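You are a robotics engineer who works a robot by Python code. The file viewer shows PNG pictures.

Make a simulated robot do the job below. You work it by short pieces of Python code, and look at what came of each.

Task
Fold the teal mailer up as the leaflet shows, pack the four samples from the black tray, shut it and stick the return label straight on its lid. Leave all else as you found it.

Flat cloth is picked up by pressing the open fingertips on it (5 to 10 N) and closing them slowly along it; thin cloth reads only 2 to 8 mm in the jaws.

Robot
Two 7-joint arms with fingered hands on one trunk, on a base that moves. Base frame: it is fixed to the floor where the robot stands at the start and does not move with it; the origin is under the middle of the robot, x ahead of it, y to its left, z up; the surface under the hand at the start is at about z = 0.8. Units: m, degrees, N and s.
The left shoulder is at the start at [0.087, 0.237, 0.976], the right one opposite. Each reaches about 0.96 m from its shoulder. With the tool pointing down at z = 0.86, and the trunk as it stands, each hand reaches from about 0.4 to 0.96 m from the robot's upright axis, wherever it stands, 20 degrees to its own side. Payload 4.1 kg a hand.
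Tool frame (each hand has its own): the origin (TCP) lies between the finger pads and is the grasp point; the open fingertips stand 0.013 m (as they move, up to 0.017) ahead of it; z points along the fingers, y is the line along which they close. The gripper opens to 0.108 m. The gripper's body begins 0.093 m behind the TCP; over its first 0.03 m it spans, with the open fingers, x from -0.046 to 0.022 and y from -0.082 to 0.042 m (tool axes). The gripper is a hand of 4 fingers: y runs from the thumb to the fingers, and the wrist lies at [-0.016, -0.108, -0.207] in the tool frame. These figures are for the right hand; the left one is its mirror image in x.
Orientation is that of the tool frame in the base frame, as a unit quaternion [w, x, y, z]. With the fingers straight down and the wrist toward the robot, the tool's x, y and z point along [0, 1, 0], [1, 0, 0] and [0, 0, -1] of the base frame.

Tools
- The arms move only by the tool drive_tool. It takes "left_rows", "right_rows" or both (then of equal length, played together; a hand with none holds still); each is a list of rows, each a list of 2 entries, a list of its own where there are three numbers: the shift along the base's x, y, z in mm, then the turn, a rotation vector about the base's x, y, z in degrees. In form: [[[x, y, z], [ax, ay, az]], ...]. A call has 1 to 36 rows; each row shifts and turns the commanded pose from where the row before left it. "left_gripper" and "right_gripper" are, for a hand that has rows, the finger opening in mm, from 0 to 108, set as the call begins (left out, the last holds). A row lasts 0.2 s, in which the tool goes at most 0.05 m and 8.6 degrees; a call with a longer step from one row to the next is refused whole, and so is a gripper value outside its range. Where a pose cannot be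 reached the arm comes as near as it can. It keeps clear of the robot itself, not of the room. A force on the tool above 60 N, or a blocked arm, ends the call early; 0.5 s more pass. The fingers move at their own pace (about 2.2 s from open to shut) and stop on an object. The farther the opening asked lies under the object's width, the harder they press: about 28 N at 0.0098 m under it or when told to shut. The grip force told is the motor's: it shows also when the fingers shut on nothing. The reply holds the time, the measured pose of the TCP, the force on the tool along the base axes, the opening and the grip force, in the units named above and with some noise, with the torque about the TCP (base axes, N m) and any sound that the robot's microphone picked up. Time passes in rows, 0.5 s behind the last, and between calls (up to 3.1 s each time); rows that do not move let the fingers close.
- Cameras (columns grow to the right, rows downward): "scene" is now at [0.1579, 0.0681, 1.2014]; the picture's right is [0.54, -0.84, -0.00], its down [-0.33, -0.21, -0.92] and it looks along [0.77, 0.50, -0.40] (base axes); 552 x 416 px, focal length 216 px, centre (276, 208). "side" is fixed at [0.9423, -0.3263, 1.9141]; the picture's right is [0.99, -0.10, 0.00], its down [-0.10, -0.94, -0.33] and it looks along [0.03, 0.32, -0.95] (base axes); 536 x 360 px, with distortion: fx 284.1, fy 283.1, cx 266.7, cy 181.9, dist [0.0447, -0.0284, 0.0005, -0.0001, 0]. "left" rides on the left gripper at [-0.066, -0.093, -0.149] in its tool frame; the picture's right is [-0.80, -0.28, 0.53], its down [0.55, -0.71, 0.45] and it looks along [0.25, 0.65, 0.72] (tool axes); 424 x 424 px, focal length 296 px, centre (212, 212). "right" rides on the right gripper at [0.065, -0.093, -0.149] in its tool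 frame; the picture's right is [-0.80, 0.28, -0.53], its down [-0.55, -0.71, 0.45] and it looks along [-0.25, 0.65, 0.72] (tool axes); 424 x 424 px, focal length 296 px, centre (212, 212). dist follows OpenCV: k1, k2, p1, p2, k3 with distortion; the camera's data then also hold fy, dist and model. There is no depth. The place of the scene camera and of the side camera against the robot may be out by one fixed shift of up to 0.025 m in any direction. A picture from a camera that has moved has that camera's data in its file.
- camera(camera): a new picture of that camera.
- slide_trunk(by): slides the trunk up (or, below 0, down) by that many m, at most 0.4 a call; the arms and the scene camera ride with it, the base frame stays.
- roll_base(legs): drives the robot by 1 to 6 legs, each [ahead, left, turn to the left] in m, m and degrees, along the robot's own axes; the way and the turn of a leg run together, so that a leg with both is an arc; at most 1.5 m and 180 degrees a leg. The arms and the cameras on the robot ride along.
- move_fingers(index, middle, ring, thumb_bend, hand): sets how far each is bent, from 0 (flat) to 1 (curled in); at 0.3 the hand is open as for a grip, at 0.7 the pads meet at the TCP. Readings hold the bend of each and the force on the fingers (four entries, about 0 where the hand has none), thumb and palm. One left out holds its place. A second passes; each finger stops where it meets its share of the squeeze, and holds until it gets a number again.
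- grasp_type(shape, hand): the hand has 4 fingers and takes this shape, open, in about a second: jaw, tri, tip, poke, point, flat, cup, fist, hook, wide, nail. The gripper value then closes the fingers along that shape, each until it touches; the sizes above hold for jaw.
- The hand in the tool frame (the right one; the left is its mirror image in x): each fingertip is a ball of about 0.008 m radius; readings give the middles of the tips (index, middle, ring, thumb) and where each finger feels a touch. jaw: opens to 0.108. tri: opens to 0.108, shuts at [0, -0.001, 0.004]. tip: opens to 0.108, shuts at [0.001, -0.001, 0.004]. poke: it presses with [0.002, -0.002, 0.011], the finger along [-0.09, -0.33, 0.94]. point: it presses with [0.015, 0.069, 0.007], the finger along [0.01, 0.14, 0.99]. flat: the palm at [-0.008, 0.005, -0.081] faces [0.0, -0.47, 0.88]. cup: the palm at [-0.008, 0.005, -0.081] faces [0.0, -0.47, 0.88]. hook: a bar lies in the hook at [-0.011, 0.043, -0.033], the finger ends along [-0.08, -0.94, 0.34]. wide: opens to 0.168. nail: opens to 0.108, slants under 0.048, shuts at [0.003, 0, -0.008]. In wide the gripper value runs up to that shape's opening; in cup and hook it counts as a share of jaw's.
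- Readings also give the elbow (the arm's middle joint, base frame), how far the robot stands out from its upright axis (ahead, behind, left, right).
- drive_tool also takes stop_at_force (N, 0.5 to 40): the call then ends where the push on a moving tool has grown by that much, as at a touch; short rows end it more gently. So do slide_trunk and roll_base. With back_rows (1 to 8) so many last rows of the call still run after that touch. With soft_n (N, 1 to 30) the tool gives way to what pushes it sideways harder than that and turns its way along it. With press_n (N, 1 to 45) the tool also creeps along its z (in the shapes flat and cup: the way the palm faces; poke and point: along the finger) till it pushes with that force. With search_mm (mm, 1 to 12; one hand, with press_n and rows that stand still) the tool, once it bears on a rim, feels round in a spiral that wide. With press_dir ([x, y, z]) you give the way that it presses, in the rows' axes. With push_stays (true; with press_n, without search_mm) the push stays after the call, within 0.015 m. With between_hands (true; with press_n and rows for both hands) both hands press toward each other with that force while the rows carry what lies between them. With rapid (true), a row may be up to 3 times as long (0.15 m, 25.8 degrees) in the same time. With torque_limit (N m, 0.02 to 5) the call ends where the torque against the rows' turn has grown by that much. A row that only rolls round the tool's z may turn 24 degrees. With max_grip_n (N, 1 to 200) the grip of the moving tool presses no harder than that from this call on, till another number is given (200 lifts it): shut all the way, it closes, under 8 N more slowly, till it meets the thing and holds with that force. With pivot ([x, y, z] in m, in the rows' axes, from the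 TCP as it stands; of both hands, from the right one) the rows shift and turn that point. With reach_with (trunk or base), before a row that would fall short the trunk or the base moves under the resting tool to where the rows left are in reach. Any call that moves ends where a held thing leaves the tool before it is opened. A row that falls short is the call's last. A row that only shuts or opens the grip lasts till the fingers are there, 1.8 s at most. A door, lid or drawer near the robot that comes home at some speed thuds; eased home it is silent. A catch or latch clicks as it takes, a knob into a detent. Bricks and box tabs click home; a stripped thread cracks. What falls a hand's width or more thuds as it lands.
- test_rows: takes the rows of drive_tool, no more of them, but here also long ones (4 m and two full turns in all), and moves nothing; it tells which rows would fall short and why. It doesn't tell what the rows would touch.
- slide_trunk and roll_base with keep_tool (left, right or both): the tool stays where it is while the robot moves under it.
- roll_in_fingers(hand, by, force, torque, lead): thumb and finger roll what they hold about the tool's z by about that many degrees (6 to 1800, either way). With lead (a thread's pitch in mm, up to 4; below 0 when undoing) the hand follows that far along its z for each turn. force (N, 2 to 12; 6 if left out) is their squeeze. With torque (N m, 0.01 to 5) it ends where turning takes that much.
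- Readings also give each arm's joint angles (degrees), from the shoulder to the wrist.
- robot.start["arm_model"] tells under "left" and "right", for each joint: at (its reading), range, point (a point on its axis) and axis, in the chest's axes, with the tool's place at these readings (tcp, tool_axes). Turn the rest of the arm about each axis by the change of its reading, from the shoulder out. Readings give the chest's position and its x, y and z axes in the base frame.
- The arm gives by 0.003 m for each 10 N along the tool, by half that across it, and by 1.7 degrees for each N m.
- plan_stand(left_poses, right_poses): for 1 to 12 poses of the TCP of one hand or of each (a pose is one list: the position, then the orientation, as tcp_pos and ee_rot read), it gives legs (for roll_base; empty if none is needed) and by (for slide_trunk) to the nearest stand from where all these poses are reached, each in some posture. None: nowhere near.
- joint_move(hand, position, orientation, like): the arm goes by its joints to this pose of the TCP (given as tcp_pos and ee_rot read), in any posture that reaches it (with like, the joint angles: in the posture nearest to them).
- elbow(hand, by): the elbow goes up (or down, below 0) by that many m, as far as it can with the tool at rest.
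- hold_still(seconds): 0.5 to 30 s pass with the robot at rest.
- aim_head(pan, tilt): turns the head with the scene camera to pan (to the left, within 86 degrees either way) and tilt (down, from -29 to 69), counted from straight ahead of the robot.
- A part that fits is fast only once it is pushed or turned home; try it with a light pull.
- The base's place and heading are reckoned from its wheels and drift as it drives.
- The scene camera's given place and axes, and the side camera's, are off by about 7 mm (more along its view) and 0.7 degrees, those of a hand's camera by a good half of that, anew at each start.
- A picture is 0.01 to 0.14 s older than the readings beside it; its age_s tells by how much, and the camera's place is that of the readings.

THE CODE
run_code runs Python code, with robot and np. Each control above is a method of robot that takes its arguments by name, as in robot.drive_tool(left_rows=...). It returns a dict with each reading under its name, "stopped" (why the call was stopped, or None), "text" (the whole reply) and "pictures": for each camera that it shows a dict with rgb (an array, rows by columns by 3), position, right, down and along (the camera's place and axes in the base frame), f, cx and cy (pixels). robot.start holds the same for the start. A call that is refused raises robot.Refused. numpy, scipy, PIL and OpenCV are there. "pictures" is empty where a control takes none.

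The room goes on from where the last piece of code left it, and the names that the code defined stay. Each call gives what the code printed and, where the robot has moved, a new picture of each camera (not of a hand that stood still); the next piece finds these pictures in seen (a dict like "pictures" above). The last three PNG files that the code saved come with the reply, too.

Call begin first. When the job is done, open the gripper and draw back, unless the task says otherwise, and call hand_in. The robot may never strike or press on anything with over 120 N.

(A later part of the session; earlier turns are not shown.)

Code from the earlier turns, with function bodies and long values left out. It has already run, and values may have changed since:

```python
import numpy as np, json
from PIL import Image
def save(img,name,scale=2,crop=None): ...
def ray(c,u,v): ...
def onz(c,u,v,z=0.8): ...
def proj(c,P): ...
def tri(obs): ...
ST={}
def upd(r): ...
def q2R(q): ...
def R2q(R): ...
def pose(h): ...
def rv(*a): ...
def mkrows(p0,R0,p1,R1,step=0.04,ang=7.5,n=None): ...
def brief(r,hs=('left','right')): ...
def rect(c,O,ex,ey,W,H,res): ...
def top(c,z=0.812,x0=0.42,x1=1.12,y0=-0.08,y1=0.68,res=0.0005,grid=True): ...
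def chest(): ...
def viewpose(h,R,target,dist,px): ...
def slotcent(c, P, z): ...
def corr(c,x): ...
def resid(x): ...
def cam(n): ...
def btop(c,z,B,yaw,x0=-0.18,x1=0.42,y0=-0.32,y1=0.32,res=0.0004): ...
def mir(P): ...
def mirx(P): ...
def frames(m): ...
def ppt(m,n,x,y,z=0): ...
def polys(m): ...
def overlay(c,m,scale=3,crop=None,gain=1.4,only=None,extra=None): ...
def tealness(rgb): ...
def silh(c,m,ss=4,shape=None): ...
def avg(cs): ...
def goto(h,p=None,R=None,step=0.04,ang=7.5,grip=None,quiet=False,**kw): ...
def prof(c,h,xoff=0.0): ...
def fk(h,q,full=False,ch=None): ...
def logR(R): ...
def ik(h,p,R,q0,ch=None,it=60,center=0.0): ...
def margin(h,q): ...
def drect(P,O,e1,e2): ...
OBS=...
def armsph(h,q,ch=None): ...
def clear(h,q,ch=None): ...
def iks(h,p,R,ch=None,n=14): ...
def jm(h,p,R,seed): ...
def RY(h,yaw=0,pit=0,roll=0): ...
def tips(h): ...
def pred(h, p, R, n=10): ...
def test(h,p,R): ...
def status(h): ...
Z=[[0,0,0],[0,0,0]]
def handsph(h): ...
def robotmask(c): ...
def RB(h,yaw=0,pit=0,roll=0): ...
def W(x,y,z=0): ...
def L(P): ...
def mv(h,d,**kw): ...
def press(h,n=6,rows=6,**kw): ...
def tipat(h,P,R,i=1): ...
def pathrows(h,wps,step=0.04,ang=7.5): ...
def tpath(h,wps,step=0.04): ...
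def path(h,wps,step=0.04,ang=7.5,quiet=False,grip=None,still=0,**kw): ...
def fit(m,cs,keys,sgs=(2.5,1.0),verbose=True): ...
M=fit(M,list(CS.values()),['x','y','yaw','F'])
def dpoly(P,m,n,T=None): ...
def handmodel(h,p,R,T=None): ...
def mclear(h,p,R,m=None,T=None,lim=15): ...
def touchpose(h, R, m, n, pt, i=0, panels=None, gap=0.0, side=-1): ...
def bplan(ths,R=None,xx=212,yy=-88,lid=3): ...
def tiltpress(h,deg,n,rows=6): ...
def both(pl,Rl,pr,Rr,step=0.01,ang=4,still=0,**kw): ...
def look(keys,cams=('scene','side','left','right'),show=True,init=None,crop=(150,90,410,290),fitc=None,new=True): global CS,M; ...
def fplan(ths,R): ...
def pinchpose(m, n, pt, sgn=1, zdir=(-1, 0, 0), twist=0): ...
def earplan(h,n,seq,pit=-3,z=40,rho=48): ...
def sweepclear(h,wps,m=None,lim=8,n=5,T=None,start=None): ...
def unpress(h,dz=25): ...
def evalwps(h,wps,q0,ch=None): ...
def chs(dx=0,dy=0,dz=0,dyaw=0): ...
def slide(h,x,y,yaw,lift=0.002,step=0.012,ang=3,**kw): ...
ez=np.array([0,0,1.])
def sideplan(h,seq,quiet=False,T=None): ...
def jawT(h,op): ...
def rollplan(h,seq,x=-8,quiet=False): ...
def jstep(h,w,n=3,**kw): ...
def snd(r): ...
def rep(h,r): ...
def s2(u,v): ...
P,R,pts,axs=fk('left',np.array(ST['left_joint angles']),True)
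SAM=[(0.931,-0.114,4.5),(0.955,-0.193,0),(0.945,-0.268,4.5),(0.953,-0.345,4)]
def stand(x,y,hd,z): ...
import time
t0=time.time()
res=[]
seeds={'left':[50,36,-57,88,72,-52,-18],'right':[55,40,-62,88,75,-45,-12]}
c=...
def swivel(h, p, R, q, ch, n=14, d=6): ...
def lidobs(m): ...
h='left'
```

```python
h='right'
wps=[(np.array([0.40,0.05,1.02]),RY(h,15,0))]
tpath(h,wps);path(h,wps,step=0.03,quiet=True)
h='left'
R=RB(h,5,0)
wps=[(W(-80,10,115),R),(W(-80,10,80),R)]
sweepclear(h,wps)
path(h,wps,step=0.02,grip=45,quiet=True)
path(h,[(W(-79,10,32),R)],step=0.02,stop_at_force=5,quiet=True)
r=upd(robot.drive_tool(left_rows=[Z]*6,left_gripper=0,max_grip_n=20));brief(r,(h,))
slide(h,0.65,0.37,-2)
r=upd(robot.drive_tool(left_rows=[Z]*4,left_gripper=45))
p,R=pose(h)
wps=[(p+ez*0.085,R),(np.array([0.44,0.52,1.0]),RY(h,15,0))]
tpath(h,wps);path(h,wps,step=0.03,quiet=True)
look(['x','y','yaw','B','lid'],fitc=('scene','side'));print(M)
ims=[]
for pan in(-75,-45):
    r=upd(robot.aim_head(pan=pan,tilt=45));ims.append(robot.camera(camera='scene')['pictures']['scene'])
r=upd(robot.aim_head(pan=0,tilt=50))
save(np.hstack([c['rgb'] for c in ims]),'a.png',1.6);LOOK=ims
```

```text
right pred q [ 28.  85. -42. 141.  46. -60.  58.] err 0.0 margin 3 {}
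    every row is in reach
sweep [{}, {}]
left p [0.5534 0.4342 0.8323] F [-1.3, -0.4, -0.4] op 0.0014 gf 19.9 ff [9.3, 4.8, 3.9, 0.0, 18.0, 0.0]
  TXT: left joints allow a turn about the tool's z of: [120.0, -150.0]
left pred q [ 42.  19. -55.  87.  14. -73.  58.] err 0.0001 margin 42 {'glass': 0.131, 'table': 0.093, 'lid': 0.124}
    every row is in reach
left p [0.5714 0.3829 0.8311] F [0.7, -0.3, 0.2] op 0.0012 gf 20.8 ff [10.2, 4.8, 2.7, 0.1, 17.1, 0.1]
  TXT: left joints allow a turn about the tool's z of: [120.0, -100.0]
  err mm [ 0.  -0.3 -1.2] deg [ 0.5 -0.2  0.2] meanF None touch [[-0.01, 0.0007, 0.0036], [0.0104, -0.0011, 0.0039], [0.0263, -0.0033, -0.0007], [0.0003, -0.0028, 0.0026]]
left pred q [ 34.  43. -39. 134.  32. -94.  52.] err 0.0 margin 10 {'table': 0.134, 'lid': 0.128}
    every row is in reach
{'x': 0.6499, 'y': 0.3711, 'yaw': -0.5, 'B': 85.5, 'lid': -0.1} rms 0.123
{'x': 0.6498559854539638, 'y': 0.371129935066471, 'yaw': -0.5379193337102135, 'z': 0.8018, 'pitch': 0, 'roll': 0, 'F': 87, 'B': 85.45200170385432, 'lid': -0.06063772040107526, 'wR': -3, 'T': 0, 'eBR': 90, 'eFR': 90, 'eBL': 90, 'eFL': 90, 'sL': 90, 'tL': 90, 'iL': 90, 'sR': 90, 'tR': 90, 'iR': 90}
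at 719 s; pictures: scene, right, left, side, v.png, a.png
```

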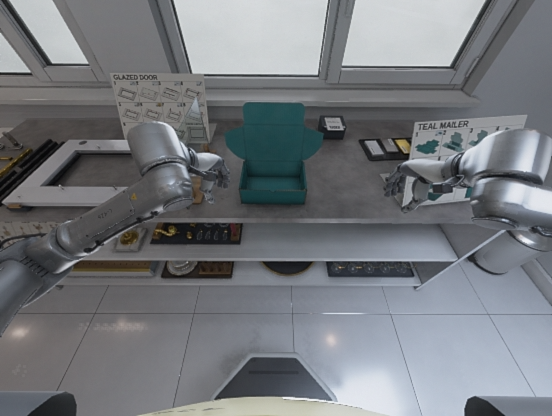

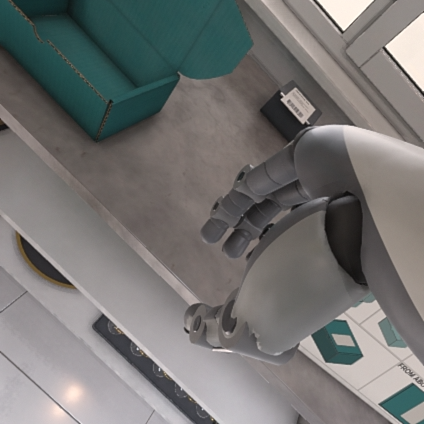

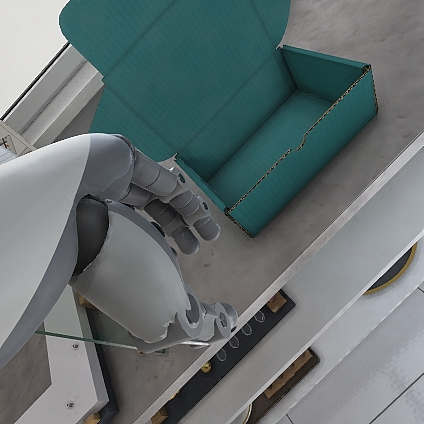

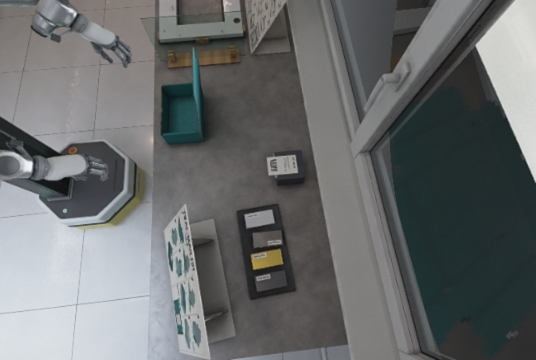

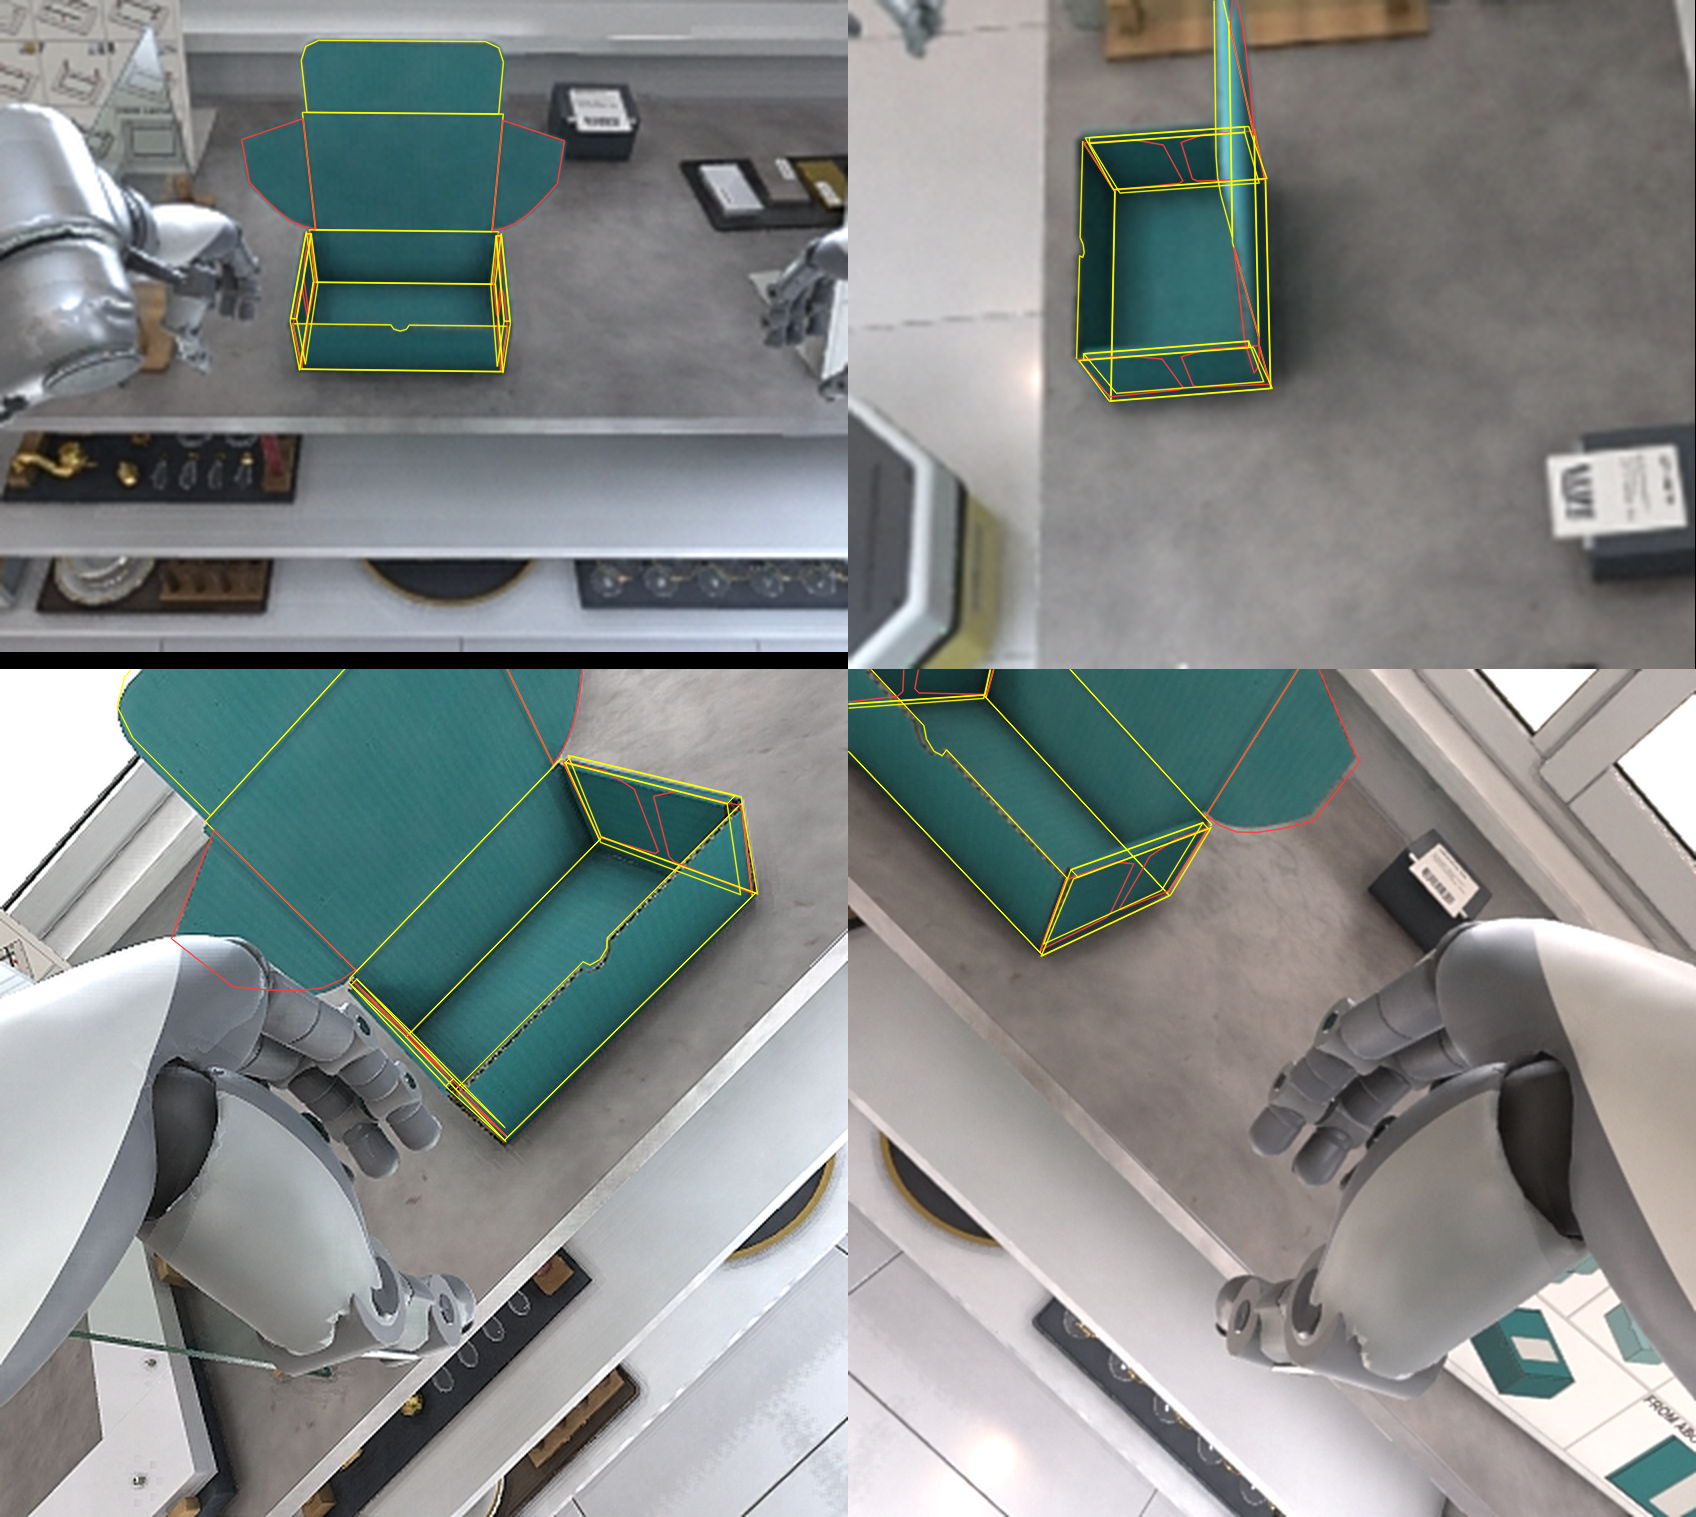

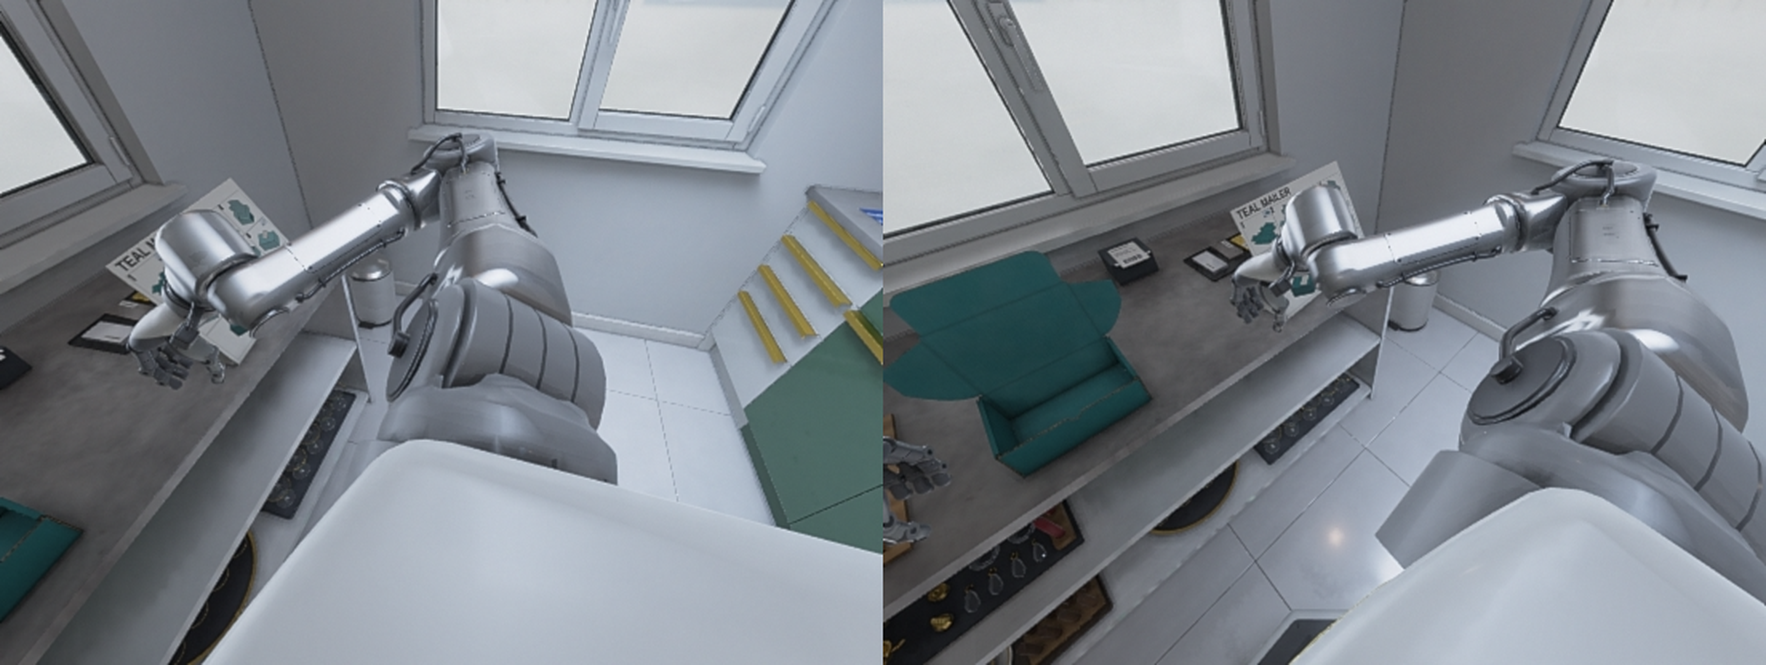

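```python
c=LOOK[0]
for n,p in[('wall',(640,338)),('counter corner',(710,350)),('counter near',(770,520)),('bin',(378,328)),('table leg',(368,402))]:print(n,onz(c,p[0]/1.6,p[1]/1.6,0).round(2))
print('sill',onz(c,600/1.6,160/1.6,0.85).round(2),'counter top',onz(c,808/1.6,190/1.6,0.9).round(2))
c=CS['scene']
for v in(223,260,285):
    d=ray(c,290,v);p=np.array(c['position']);print(v,'z at x=0.506',(p+d*(0.506-p[0])/d[0]).round(3))
c=CS['side']
for z in(0.1,0.25,0.35):print(z,[onz(c,*p,z).round(2)[:2].tolist() for p in[(138,168),(138,195),(143,172),(143,198),(106,142),(105,224),(70,228),(40,195)]])
print(ST['robot x, y, heading'],ST['stands out'])
save(CS['side'],'a.png',6,crop=(0,110,180,250))
```

```text
wall [-0.79 -1.41  0.  ]
counter corner [-1.16 -1.41  0.  ]
counter near [-1.15 -0.49  0.  ]
bin [ 0.72 -1.08  0.  ]
table leg [ 0.57 -0.58  0.  ]
sill [-0.32 -1.69  0.85] counter top [-1.05 -1.4   0.9 ]
223 z at x=0.506 [0.506 0.305 0.764]
260 z at x=0.506 [0.506 0.289 0.455]
285 z at x=0.506 [0.506 0.273 0.12 ]
0.1 [[0.14, 0.47], [0.15, 0.27], [0.17, 0.43], [0.18, 0.25], [-0.09, 0.69], [-0.05, 0.1], [-0.27, 0.1], [-0.49, 0.34]]
0.25 [[0.2, 0.4], [0.21, 0.22], [0.24, 0.37], [0.24, 0.2], [-0.01, 0.6], [0.03, 0.06], [-0.17, 0.06], [-0.37, 0.28]]
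0.35 [[0.25, 0.35], [0.26, 0.19], [0.28, 0.33], [0.28, 0.17], [0.05, 0.54], [0.09, 0.04], [-0.1, 0.04], [-0.29, 0.24]]
[-0.1137, 0.3627, 0.1] [0.626, 0.289, 0.542, 0.679]
at 719 s; pictures: a.png
```

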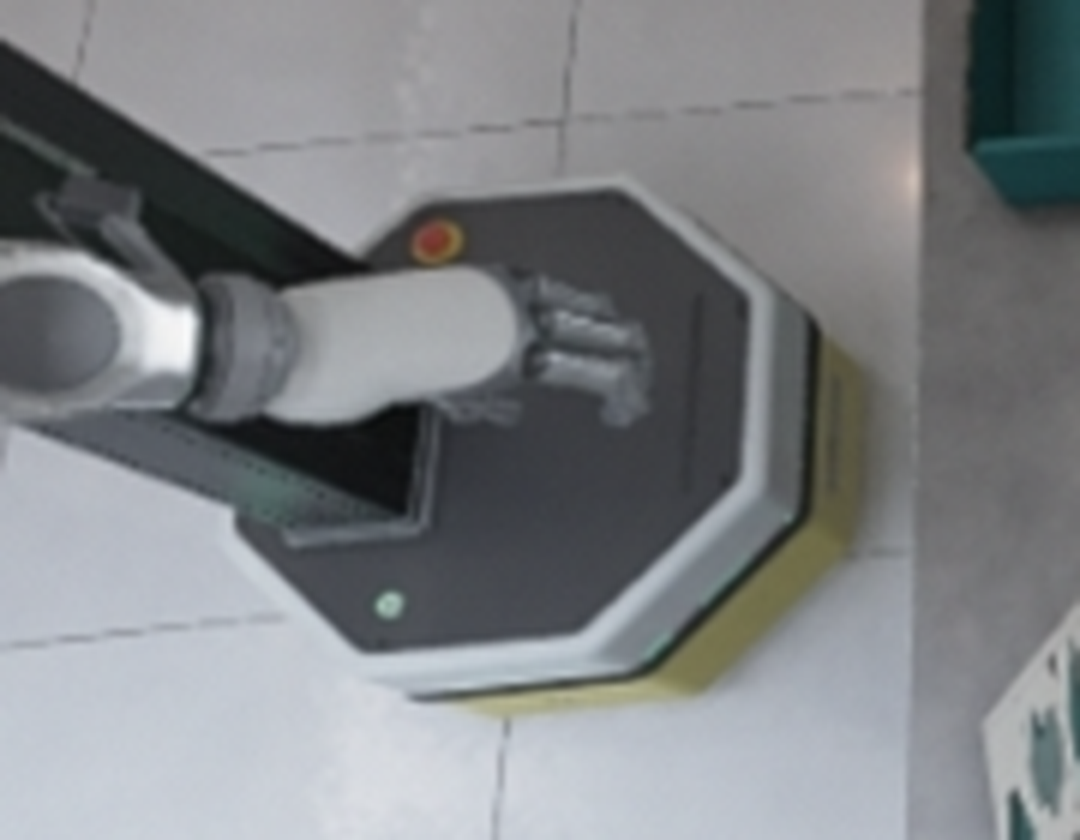

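```python
OBS['lid']=lidobs(M)
h='left'
def showsw(p,R,ch,seed,keys=('leaflet','lid','disp','glass')):
    q,e=ik(h,np.array(p),R,seed,ch,it=70,center=0.1)
    if e>1e-3:print('  no',e);return
    for x in swivel(h,np.array(p),R,q,ch,n=10,d=8)[::2]:
        c=clear(h,x,ch);el=fk(h,x,True,ch)[2][3]
        if -0.25<el[2]-ch[0][2]<0.08:print('   ',np.round(x),el.round(2),[c[k] for k in keys])
for K in[(0.15,-0.12,-50,1.30)]:
    ch=stand(*K);print('stand',K)
    for sx,sy,syaw in(SAM[0],SAM[1],SAM[3]):
        for z in(0.815,0.93):
            print(sx,sy,z);showsw([sx,sy,z],rv(0,0,syaw)@RY(h,90,0),ch,seeds[h])
    print('carry');showsw([0.85,-0.06,1.05],RY(h,90,0),ch,seeds[h])
for Pst in[(0.0,0.1,-20,1.30),(-0.05,0.05,-10,1.30),(0.0,0.0,-20,1.3)]:
    ch=stand(*Pst);print('stand',Pst)
    for yw in(90,):
        for z in(0.82,0.95):
            print(yw,z);showsw([0.65,0.40,z],RY(h,yw,0),ch,seeds[h])
```

```text
stand (0.15, -0.12, -50, 1.3)
0.931 -0.114 0.815
    [  0.  60.  -4.  83.  88. -56. -50.] [0.65 0.17 1.11] [0.137, 0.014, 0.088, 0.463]
    [  5.  72. -24.  83. 104. -42. -52.] [0.69 0.17 1.17] [0.147, 0.013, 0.088, 0.469]
    [ 15.  80. -44.  82. 120. -33. -59.] [0.71 0.16 1.22] [0.151, 0.047, 0.088, 0.499]
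    [ 28.  83. -64.  80. 138. -28. -70.] [0.73 0.13 1.26] [0.152, 0.079, 0.088, 0.532]
    [ 41.  84. -83.  76. 155. -27. -82.] [0.74 0.11 1.28] [0.151, 0.106, 0.088, 0.565]
0.931 -0.114 0.93
    [ -1.  57.  15.  95.  81. -76. -40.] [0.64 0.17 1.1 ] [0.136, 0.016, 0.181, 0.459]
    [ -4.  72.   0.  94.  95. -58. -40.] [0.67 0.2  1.18] [0.136, 0.022, 0.181, 0.442]
    [  1.  85. -18.  94. 110. -43. -44.] [0.69 0.2  1.26] [0.136, 0.076, 0.181, 0.471]
    [ 14.  93. -39.  93. 123. -35. -51.] [0.71 0.18 1.31] [0.136, 0.111, 0.181, 0.509]
    [ 32.  96. -62.  93. 134. -31. -58.] [0.72 0.16 1.34] [0.136, 0.133, 0.181, 0.539]
    [ 50.  96. -84.  91. 144. -29. -66.] [0.72 0.14 1.36] [0.136, 0.148, 0.181, 0.565]
    [  68.   95. -106.   89.  156.  -28.  -76.] [0.73 0.12 1.38] [0.136, 0.162, 0.181, 0.593]
0.955 -0.193 0.815
    [ 14.  54.  -8.  73.  84. -62. -53.] [0.68 0.09 1.09] [0.084, 0.055, 0.13, 0.539]
    [ 19.  65. -29.  73. 100. -49. -53.] [0.71 0.1  1.15] [0.105, 0.039, 0.13, 0.533]
    [ 28.  72. -50.  72. 117. -39. -59.] [0.73 0.09 1.2 ] [0.119, 0.071, 0.13, 0.555]
    [ 40.  75. -71.  70. 135. -34. -68.] [0.75 0.07 1.24] [0.125, 0.112, 0.13, 0.587]
    [ 52.  74. -90.  66. 154. -32. -81.] [0.76 0.04 1.26] [0.129, 0.151, 0.13, 0.622]
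0.955 -0.193 0.93
    [ 14.  50.  11.  86.  74. -82. -44.] [0.68 0.08 1.08] [0.083, 0.063, 0.219, 0.545]
    [ 13.  65.  -6.  86.  89. -66. -41.] [0.7  0.13 1.15] [0.128, 0.025, 0.221, 0.508]
    [ 19.  77. -26.  86. 103. -52. -43.] [0.72 0.14 1.22] [0.149, 0.063, 0.221, 0.516]
    [ 31.  84. -49.  86. 117. -42. -48.] [0.74 0.12 1.27] [0.149, 0.116, 0.221, 0.546]
    [ 47.  87. -71.  84. 130. -36. -56.] [0.75 0.1  1.31] [0.149, 0.158, 0.221, 0.579]
    [ 62.  87. -93.  82. 144. -33. -65.] [0.75 0.08 1.34] [0.149, 0.19, 0.221, 0.614]
0.953 -0.345 0.815
    [ 49.  11.  64.  53.   3. -84. -80.] [ 0.63 -0.23  1.08] [-0.038, 0.343, 0.243, 0.72]
    [ 29.  44. -18.  65.  72. -58. -40.] [ 0.7  -0.02  1.08] [-0.009, 0.154, 0.221, 0.651]
    [ 35.  54. -40.  66.  88. -45. -37.] [ 0.73 -0.01  1.13] [0.031, 0.135, 0.225, 0.64]
    [ 44.  60. -62.  66. 104. -34. -39.] [ 0.75 -0.02  1.18] [0.063, 0.154, 0.233, 0.656]
    [ 54.  61. -82.  64. 124. -27. -47.] [ 0.76 -0.04  1.22] [0.088, 0.192, 0.24, 0.688]
    [ 63.  60. -98.  60. 146. -25. -61.] [ 0.77 -0.07  1.25] [0.097, 0.23, 0.243, 0.712]
0.953 -0.345 0.93
    [  50.   11.   55.   69.    7. -100.  -70.] [ 0.63 -0.24  1.09] [-0.016, 0.349, 0.315, 0.721]
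    [ 41.  17.  37.  73.  25. -98. -57.] [ 0.64 -0.18  1.05] [-0.043, 0.308, 0.305, 0.718]
    [ 29.  40.   1.  78.  60. -79. -34.] [ 0.69 -0.04  1.07] [-0.02, 0.168, 0.268, 0.664]
    [ 30.  53. -18.  80.  74. -65. -28.] [0.72 0.01 1.12] [0.045, 0.116, 0.27, 0.62]
    [ 37.  64. -39.  80.  88. -51. -25.] [0.75 0.03 1.19] [0.095, 0.116, 0.288, 0.613]
    [ 49.  71. -62.  81. 101. -39. -26.] [0.76 0.02 1.25] [0.119, 0.156, 0.304, 0.635]
    [ 63.  73. -84.  80. 115. -30. -32.] [0.77 0.   1.3 ] [0.119, 0.205, 0.314, 0.67]
    [  74.   71. -103.   77.  134.  -25.  -43.] [ 0.77 -0.03  1.33] [0.119, 0.251, 0.315, 0.71]
    [  83.   68. -117.   73.  156.  -24.  -59.] [ 0.77 -0.06  1.36] [0.119, 0.285, 0.315, 0.724]
carry
stand (0.0, 0.1, -20, 1.3)
90 0.82
    [  9.  56.  -9.  85.  92. -75. -72.] [0.33 0.57 1.09] [0.455, 0.024, 0.374, 0.105]
    [ 15.  68. -29.  85. 107. -61. -75.] [0.36 0.59 1.16] [0.455, 0.024, 0.374, 0.096]
    [ 26.  75. -51.  84. 121. -50. -81.] [0.39 0.59 1.21] [0.455, 0.024, 0.374, 0.104]
    [ 41.  78. -73.  82. 136. -44. -89.] [0.42 0.58 1.25] [0.455, 0.024, 0.374, 0.114]
    [  54.   78.  -94.   79.  152.  -41. -100.] [0.45 0.55 1.28] [0.455, 0.024, 0.374, 0.121]
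90 0.95
    [  8.  60.   4.  97.  94. -87. -59.] [0.33 0.58 1.12] [0.447, 0.044, 0.408, 0.119]
    [ 11.  74. -13.  97. 107. -71. -63.] [0.34 0.62 1.2 ] [0.447, 0.044, 0.408, 0.131]
    [ 21.  85. -34.  96. 120. -59. -68.] [0.36 0.62 1.27] [0.447, 0.044, 0.408, 0.15]
    [ 37.  90. -57.  96. 130. -52. -75.] [0.38 0.61 1.32] [0.447, 0.044, 0.408, 0.157]
    [ 55.  91. -81.  95. 139. -48. -81.] [0.4  0.6  1.35] [0.447, 0.044, 0.408, 0.157]
    [  73.   90. -104.   93.  149.  -45.  -89.] [0.41 0.58 1.38] [0.447, 0.044, 0.408, 0.157]
stand (-0.05, 0.05, -10, 1.3)
90 0.82
    [  52.   18.   64.   40.    0. -105. -116.] [0.4  0.31 1.11] [0.441, 0.024, 0.374, 0.128]
    [  45.   21.   44.   46.   22. -106. -107.] [0.38 0.33 1.08] [0.455, 0.024, 0.374, 0.128]
    [  38.   26.   25.   50.   44. -103.  -98.] [0.35 0.37 1.06] [0.455, 0.024, 0.374, 0.128]
    [ 34.  34.   6.  54.  64. -96. -90.] [0.34 0.42 1.07] [0.455, 0.024, 0.374, 0.128]
    [ 34.  44. -15.  55.  84. -86. -87.] [0.33 0.46 1.1 ] [0.455, 0.024, 0.374, 0.128]
    [ 39.  52. -36.  55. 103. -75. -87.] [0.34 0.49 1.14] [0.455, 0.024, 0.374, 0.128]
    [ 47.  57. -58.  53. 121. -67. -92.] [0.36 0.5  1.18] [0.455, 0.024, 0.374, 0.128]
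    [ 56.  58. -81.  50. 140. -62. -99.] [0.38 0.48 1.22] [0.455, 0.024, 0.374, 0.128]
90 0.95
    [  34.   42.    4.   72.   76. -104.  -73.] [0.33 0.47 1.1 ] [0.447, 0.044, 0.408, 0.157]
    [ 35.  54. -15.  73.  93. -91. -72.] [0.32 0.52 1.15] [0.447, 0.044, 0.408, 0.151]
    [ 41.  64. -36.  72. 109. -78. -74.] [0.33 0.54 1.21] [0.447, 0.044, 0.408, 0.156]
    [ 52.  70. -59.  71. 124. -69. -80.] [0.34 0.54 1.26] [0.447, 0.044, 0.408, 0.157]
    [ 65.  71. -82.  69. 138. -62. -87.] [0.36 0.53 1.3 ] [0.447, 0.044, 0.408, 0.157]
    [  77.   69. -104.   66.  155.  -59.  -97.] [0.38 0.51 1.34] [0.447, 0.044, 0.408, 0.157]
stand (0.0, 0.0, -20, 1.3)
90 0.82
    [  9.  50.   9.  71.  84. -91. -86.] [0.33 0.45 1.07] [0.455, 0.024, 0.374, 0.128]
    [  9.  62. -10.  71. 102. -77. -87.] [0.34 0.49 1.13] [0.455, 0.024, 0.374, 0.128]
    [ 16.  72. -31.  70. 118. -66. -91.] [0.36 0.5  1.18] [0.455, 0.024, 0.374, 0.128]
    [ 27.  77. -54.  68. 134. -59. -98.] [0.39 0.49 1.23] [0.455, 0.024, 0.374, 0.128]
    [  40.   79.  -77.   66.  149.  -55. -107.] [0.41 0.48 1.26] [0.455, 0.024, 0.374, 0.128]
90 0.95
    [   9.   54.   20.   85.   87. -104.  -72.] [0.33 0.47 1.09] [0.447, 0.044, 0.408, 0.157]
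    [  5.  68.   5.  85. 103. -87. -74.] [0.32 0.51 1.16] [0.447, 0.044, 0.408, 0.155]
    [  9.  81. -14.  84. 118. -74. -79.] [0.33 0.53 1.24] [0.447, 0.044, 0.408, 0.157]
    [ 20.  89. -37.  83. 131. -65. -86.] [0.35 0.53 1.29] [0.447, 0.044, 0.408, 0.157]
    [ 37.  92. -61.  82. 141. -61. -92.] [0.37 0.52 1.33] [0.447, 0.044, 0.408, 0.157]
    [ 55.  93. -85.  80. 149. -58. -98.] [0.39 0.5  1.35] [0.447, 0.044, 0.408, 0.157]
at 719 s; pictures: none, as the robot has not moved
```

```python
def base():return np.array(ST['robot x, y, heading'])
def rob(x,y,z):
    b=base();return rv(0,0,b[2])@[x,y,0]+[b[0],b[1],z]
def goto_base(x,y,hd,**kw):
    b=base();dh=hd-b[2];d=rv(0,0,-b[2])@[x-b[0],y-b[1],0]
    if abs(dh)>0.3:
        a=np.radians(dh);Mx=np.array([[np.sin(a),-(1-np.cos(a))],[1-np.cos(a),np.sin(a)]])/a;d=np.linalg.solve(Mx,d[:2])
    r=upd(robot.roll_base(legs=[[float(d[0]),float(d[1]),float(dh)]],**kw));print('base',ST['robot x, y, heading'],r['stopped'] or '',snd(r));return r
h='right'
wps=[(rob(0.52,-0.22,0.97),RY(h,10,0))]
if tpath(h,wps):path(h,wps,step=0.03,quiet=True)
r=upd(robot.elbow(hand=h,by=-0.15));status(h)
h='left'
wps=[(rob(0.48,0.40,1.02),RY(h,30,0)),(rob(0.46,0.62,1.03),RY(h,42,0))]
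if tpath(h,wps):path(h,wps,step=0.035,quiet=True)
status(h)
r=upd(robot.slide_trunk(by=0.16));print(ST['chest position'],ST['left_tcp_pos'],ST['left_elbow'],ST['stands out'],snd(r))
```

```text
right pred q [ 34.  63. -52. 140.  30. -80.  68.] err 0.0 margin 3 {}
    every row is in reach
right q [18.8, 38.5, -26.7, 138.4, 25.1, -98.3, 42.9] elb [0.1081, -0.0947, 0.9824] {'glass': 0.536, 'rack': 0.553, 'leaflet': 0.311, 'leaflet2': 0.798, 'window': 0.714, 'table': 0.245, 'disp': 0.562, 'lid': 0.294}
left pred q [-12.  80.  21.  98. 106. -73. -43.] err 0.0 margin 5 {'glass': 0.108}
    every row is in reach
left q [-11.5, 78.1, 22.6, 98.4, 104.9, -74.5, -42.5] elb [-0.0563, 0.977, 1.1942] {'glass': 0.321, 'rack': 0.418, 'leaflet': 0.975, 'leaflet2': 0.657, 'window': 0.775, 'table': 0.323, 'disp': 1.046, 'lid': 0.549}
[-0.1099, 0.3644, 1.4237] [0.3471, 0.9836, 1.1876] [-0.056, 0.9781, 1.3549] [0.591, 0.289, 0.757, 0.536] []
at 728 s; pictures: scene, right, left, side
```

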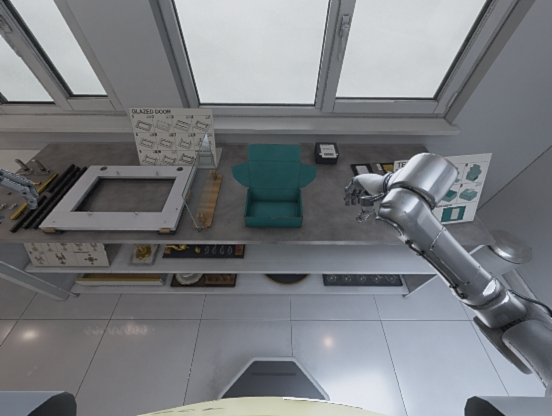

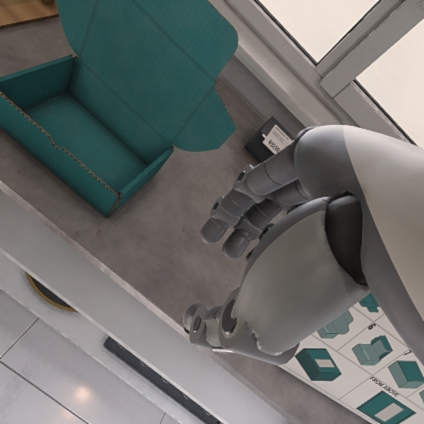

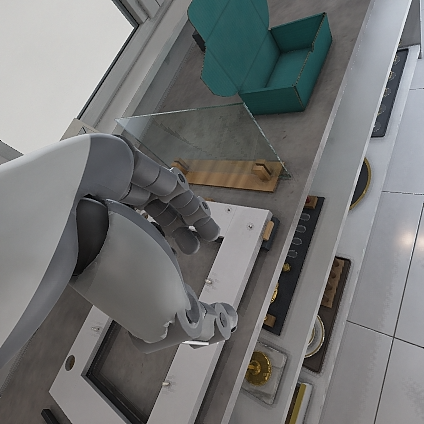

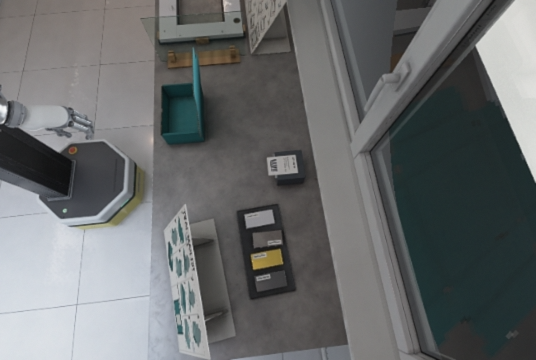

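```python
goto_base(-0.10,-0.12,0)
goto_base(0.15,-0.18,-50)
status('left');status('right');print(ST['left_tcp_pos'],ST['right_tcp_pos'])
r=upd(robot.aim_head(pan=35,tilt=42))
CS={n:cam(n) for n in('left','side','scene')}
save(np.clip(CS['left']['rgb']*1.4,0,255),'a.png',2.5)
```

```text
base [-0.0958, -0.1231, 0.4]  []
base [0.1518, -0.1776, -50.9]  []
left q [-11.4, 78.2, 22.7, 98.5, 104.9, -74.7, -42.4] elb [0.6651, 0.1606, 1.3559] {'glass': 0.545, 'rack': 0.654, 'leaflet': 0.265, 'leaflet2': 0.698, 'window': 0.175, 'table': 0.451, 'disp': 0.423, 'lid': 0.198}
right q [19.0, 38.2, -26.5, 138.3, 25.2, -98.6, 42.7] elb [-0.0639, -0.6418, 1.1431] {'glass': 1.198, 'rack': 1.258, 'leaflet': 0.495, 'leaflet2': 1.514, 'window': 0.827, 'table': 0.436, 'disp': 1.01, 'lid': 0.921}
[0.9208, -0.1473, 1.1879] [0.3084, -0.7229, 1.1293]
at 736 s; pictures: scene, right, left, side, a.png
```

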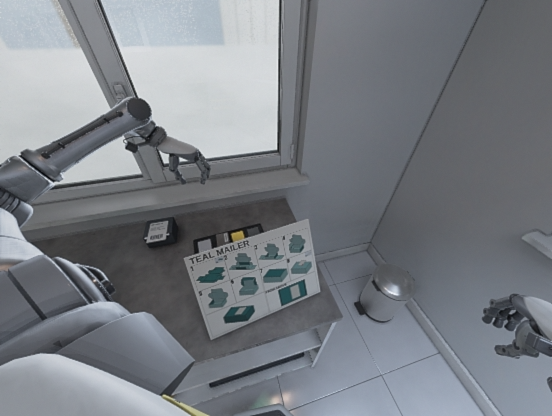

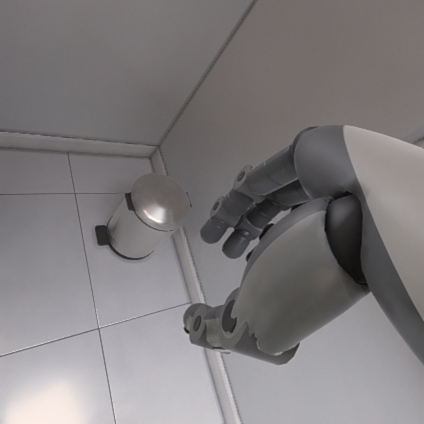

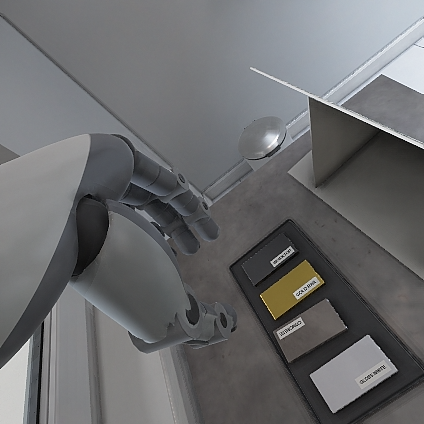

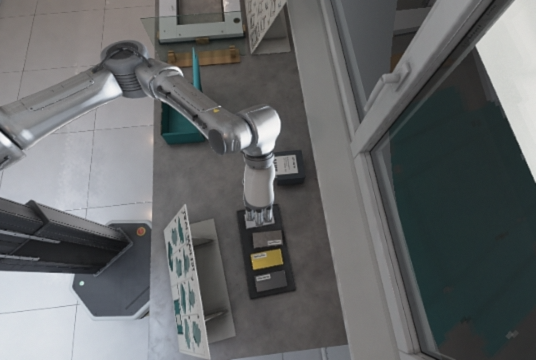

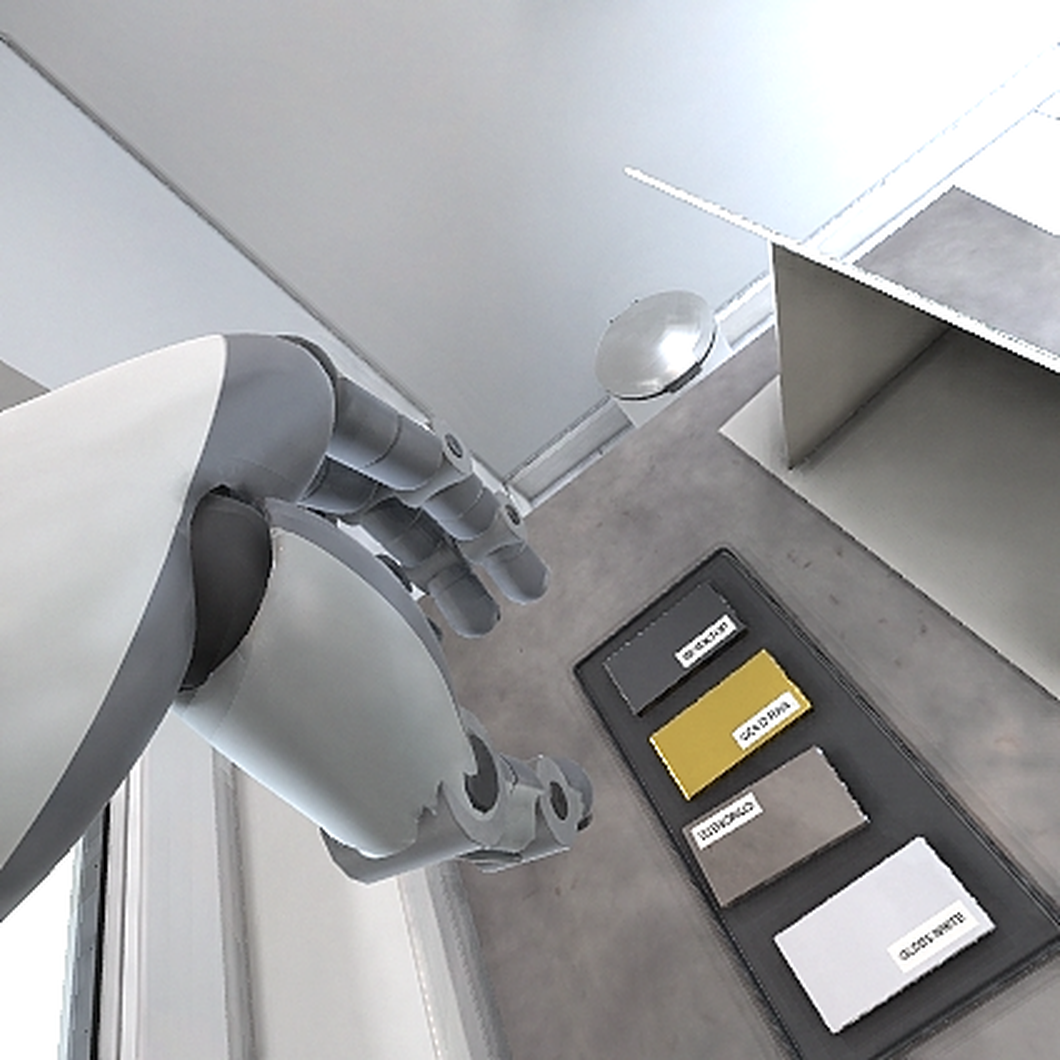

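```python
h='left'
r=upd(robot.elbow(hand=h,by=0.07));status(h)
r=upd(robot.slide_trunk(by=-0.14));status(h)
V=[CS['left']]
R=RY(h,90,0)
for p in([0.94,-0.07,0.96],[0.975,-0.06,0.89]):
    wps=[(np.array(p),R)]
    if tpath(h,wps):
        path(h,wps,step=0.025,quiet=True,still=2);status(h);V.append(cam('left'))
for i,c in enumerate(V[1:]):save(np.clip(c['rgb']*1.3,0,255),f'a{i}.png',3)
```

```text
left q [-17.3, 87.4, 18.0, 97.3, 114.5, -64.2, -46.6] elb [0.6657, 0.1699, 1.4145] {'glass': 0.571, 'rack': 0.696, 'leaflet': 0.264, 'leaflet2': 0.717, 'window': 0.176, 'table': 0.451, 'disp': 0.421, 'lid': 0.256}
left q [-18.0, 88.5, 18.1, 97.3, 115.7, -63.5, -46.9] elb [0.6668, 0.1716, 1.2819] {'glass': 0.504, 'rack': 0.596, 'leaflet': 0.18, 'leaflet2': 0.665, 'window': 0.177, 'table': 0.313, 'disp': 0.301, 'lid': 0.128}
left pred q [-19.  81.  14.  87. 113. -63. -58.] err 0.0 margin 47 {'lid': 0.063}
    every row is in reach
left q [-20.4, 81.1, 15.6, 87.6, 114.0, -63.7, -58.7] elb [0.6469, 0.1839, 1.2292] {'glass': 0.473, 'rack': 0.552, 'leaflet': 0.181, 'leaflet2': 0.624, 'window': 0.161, 'table': 0.224, 'disp': 0.182, 'lid': 0.063}
left pred q [ -5.  74.   3.  72. 110. -67. -68.] err 0.0001 margin 48 {'window': 0.124, 'disp': 0.115, 'lid': 0.032}
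    every row is in reach
left q [-6.7, 74.3, 5.2, 74.2, 108.8, -66.4, -66.5] elb [0.6653, 0.1458, 1.1781] {'glass': 0.493, 'rack': 0.548, 'leaflet': 0.176, 'leaflet2': 0.608, 'window': 0.129, 'table': 0.157, 'disp': 0.12, 'lid': 0.03}
at 742 s; pictures: scene, right, left, side, a0.png, a1.png
```

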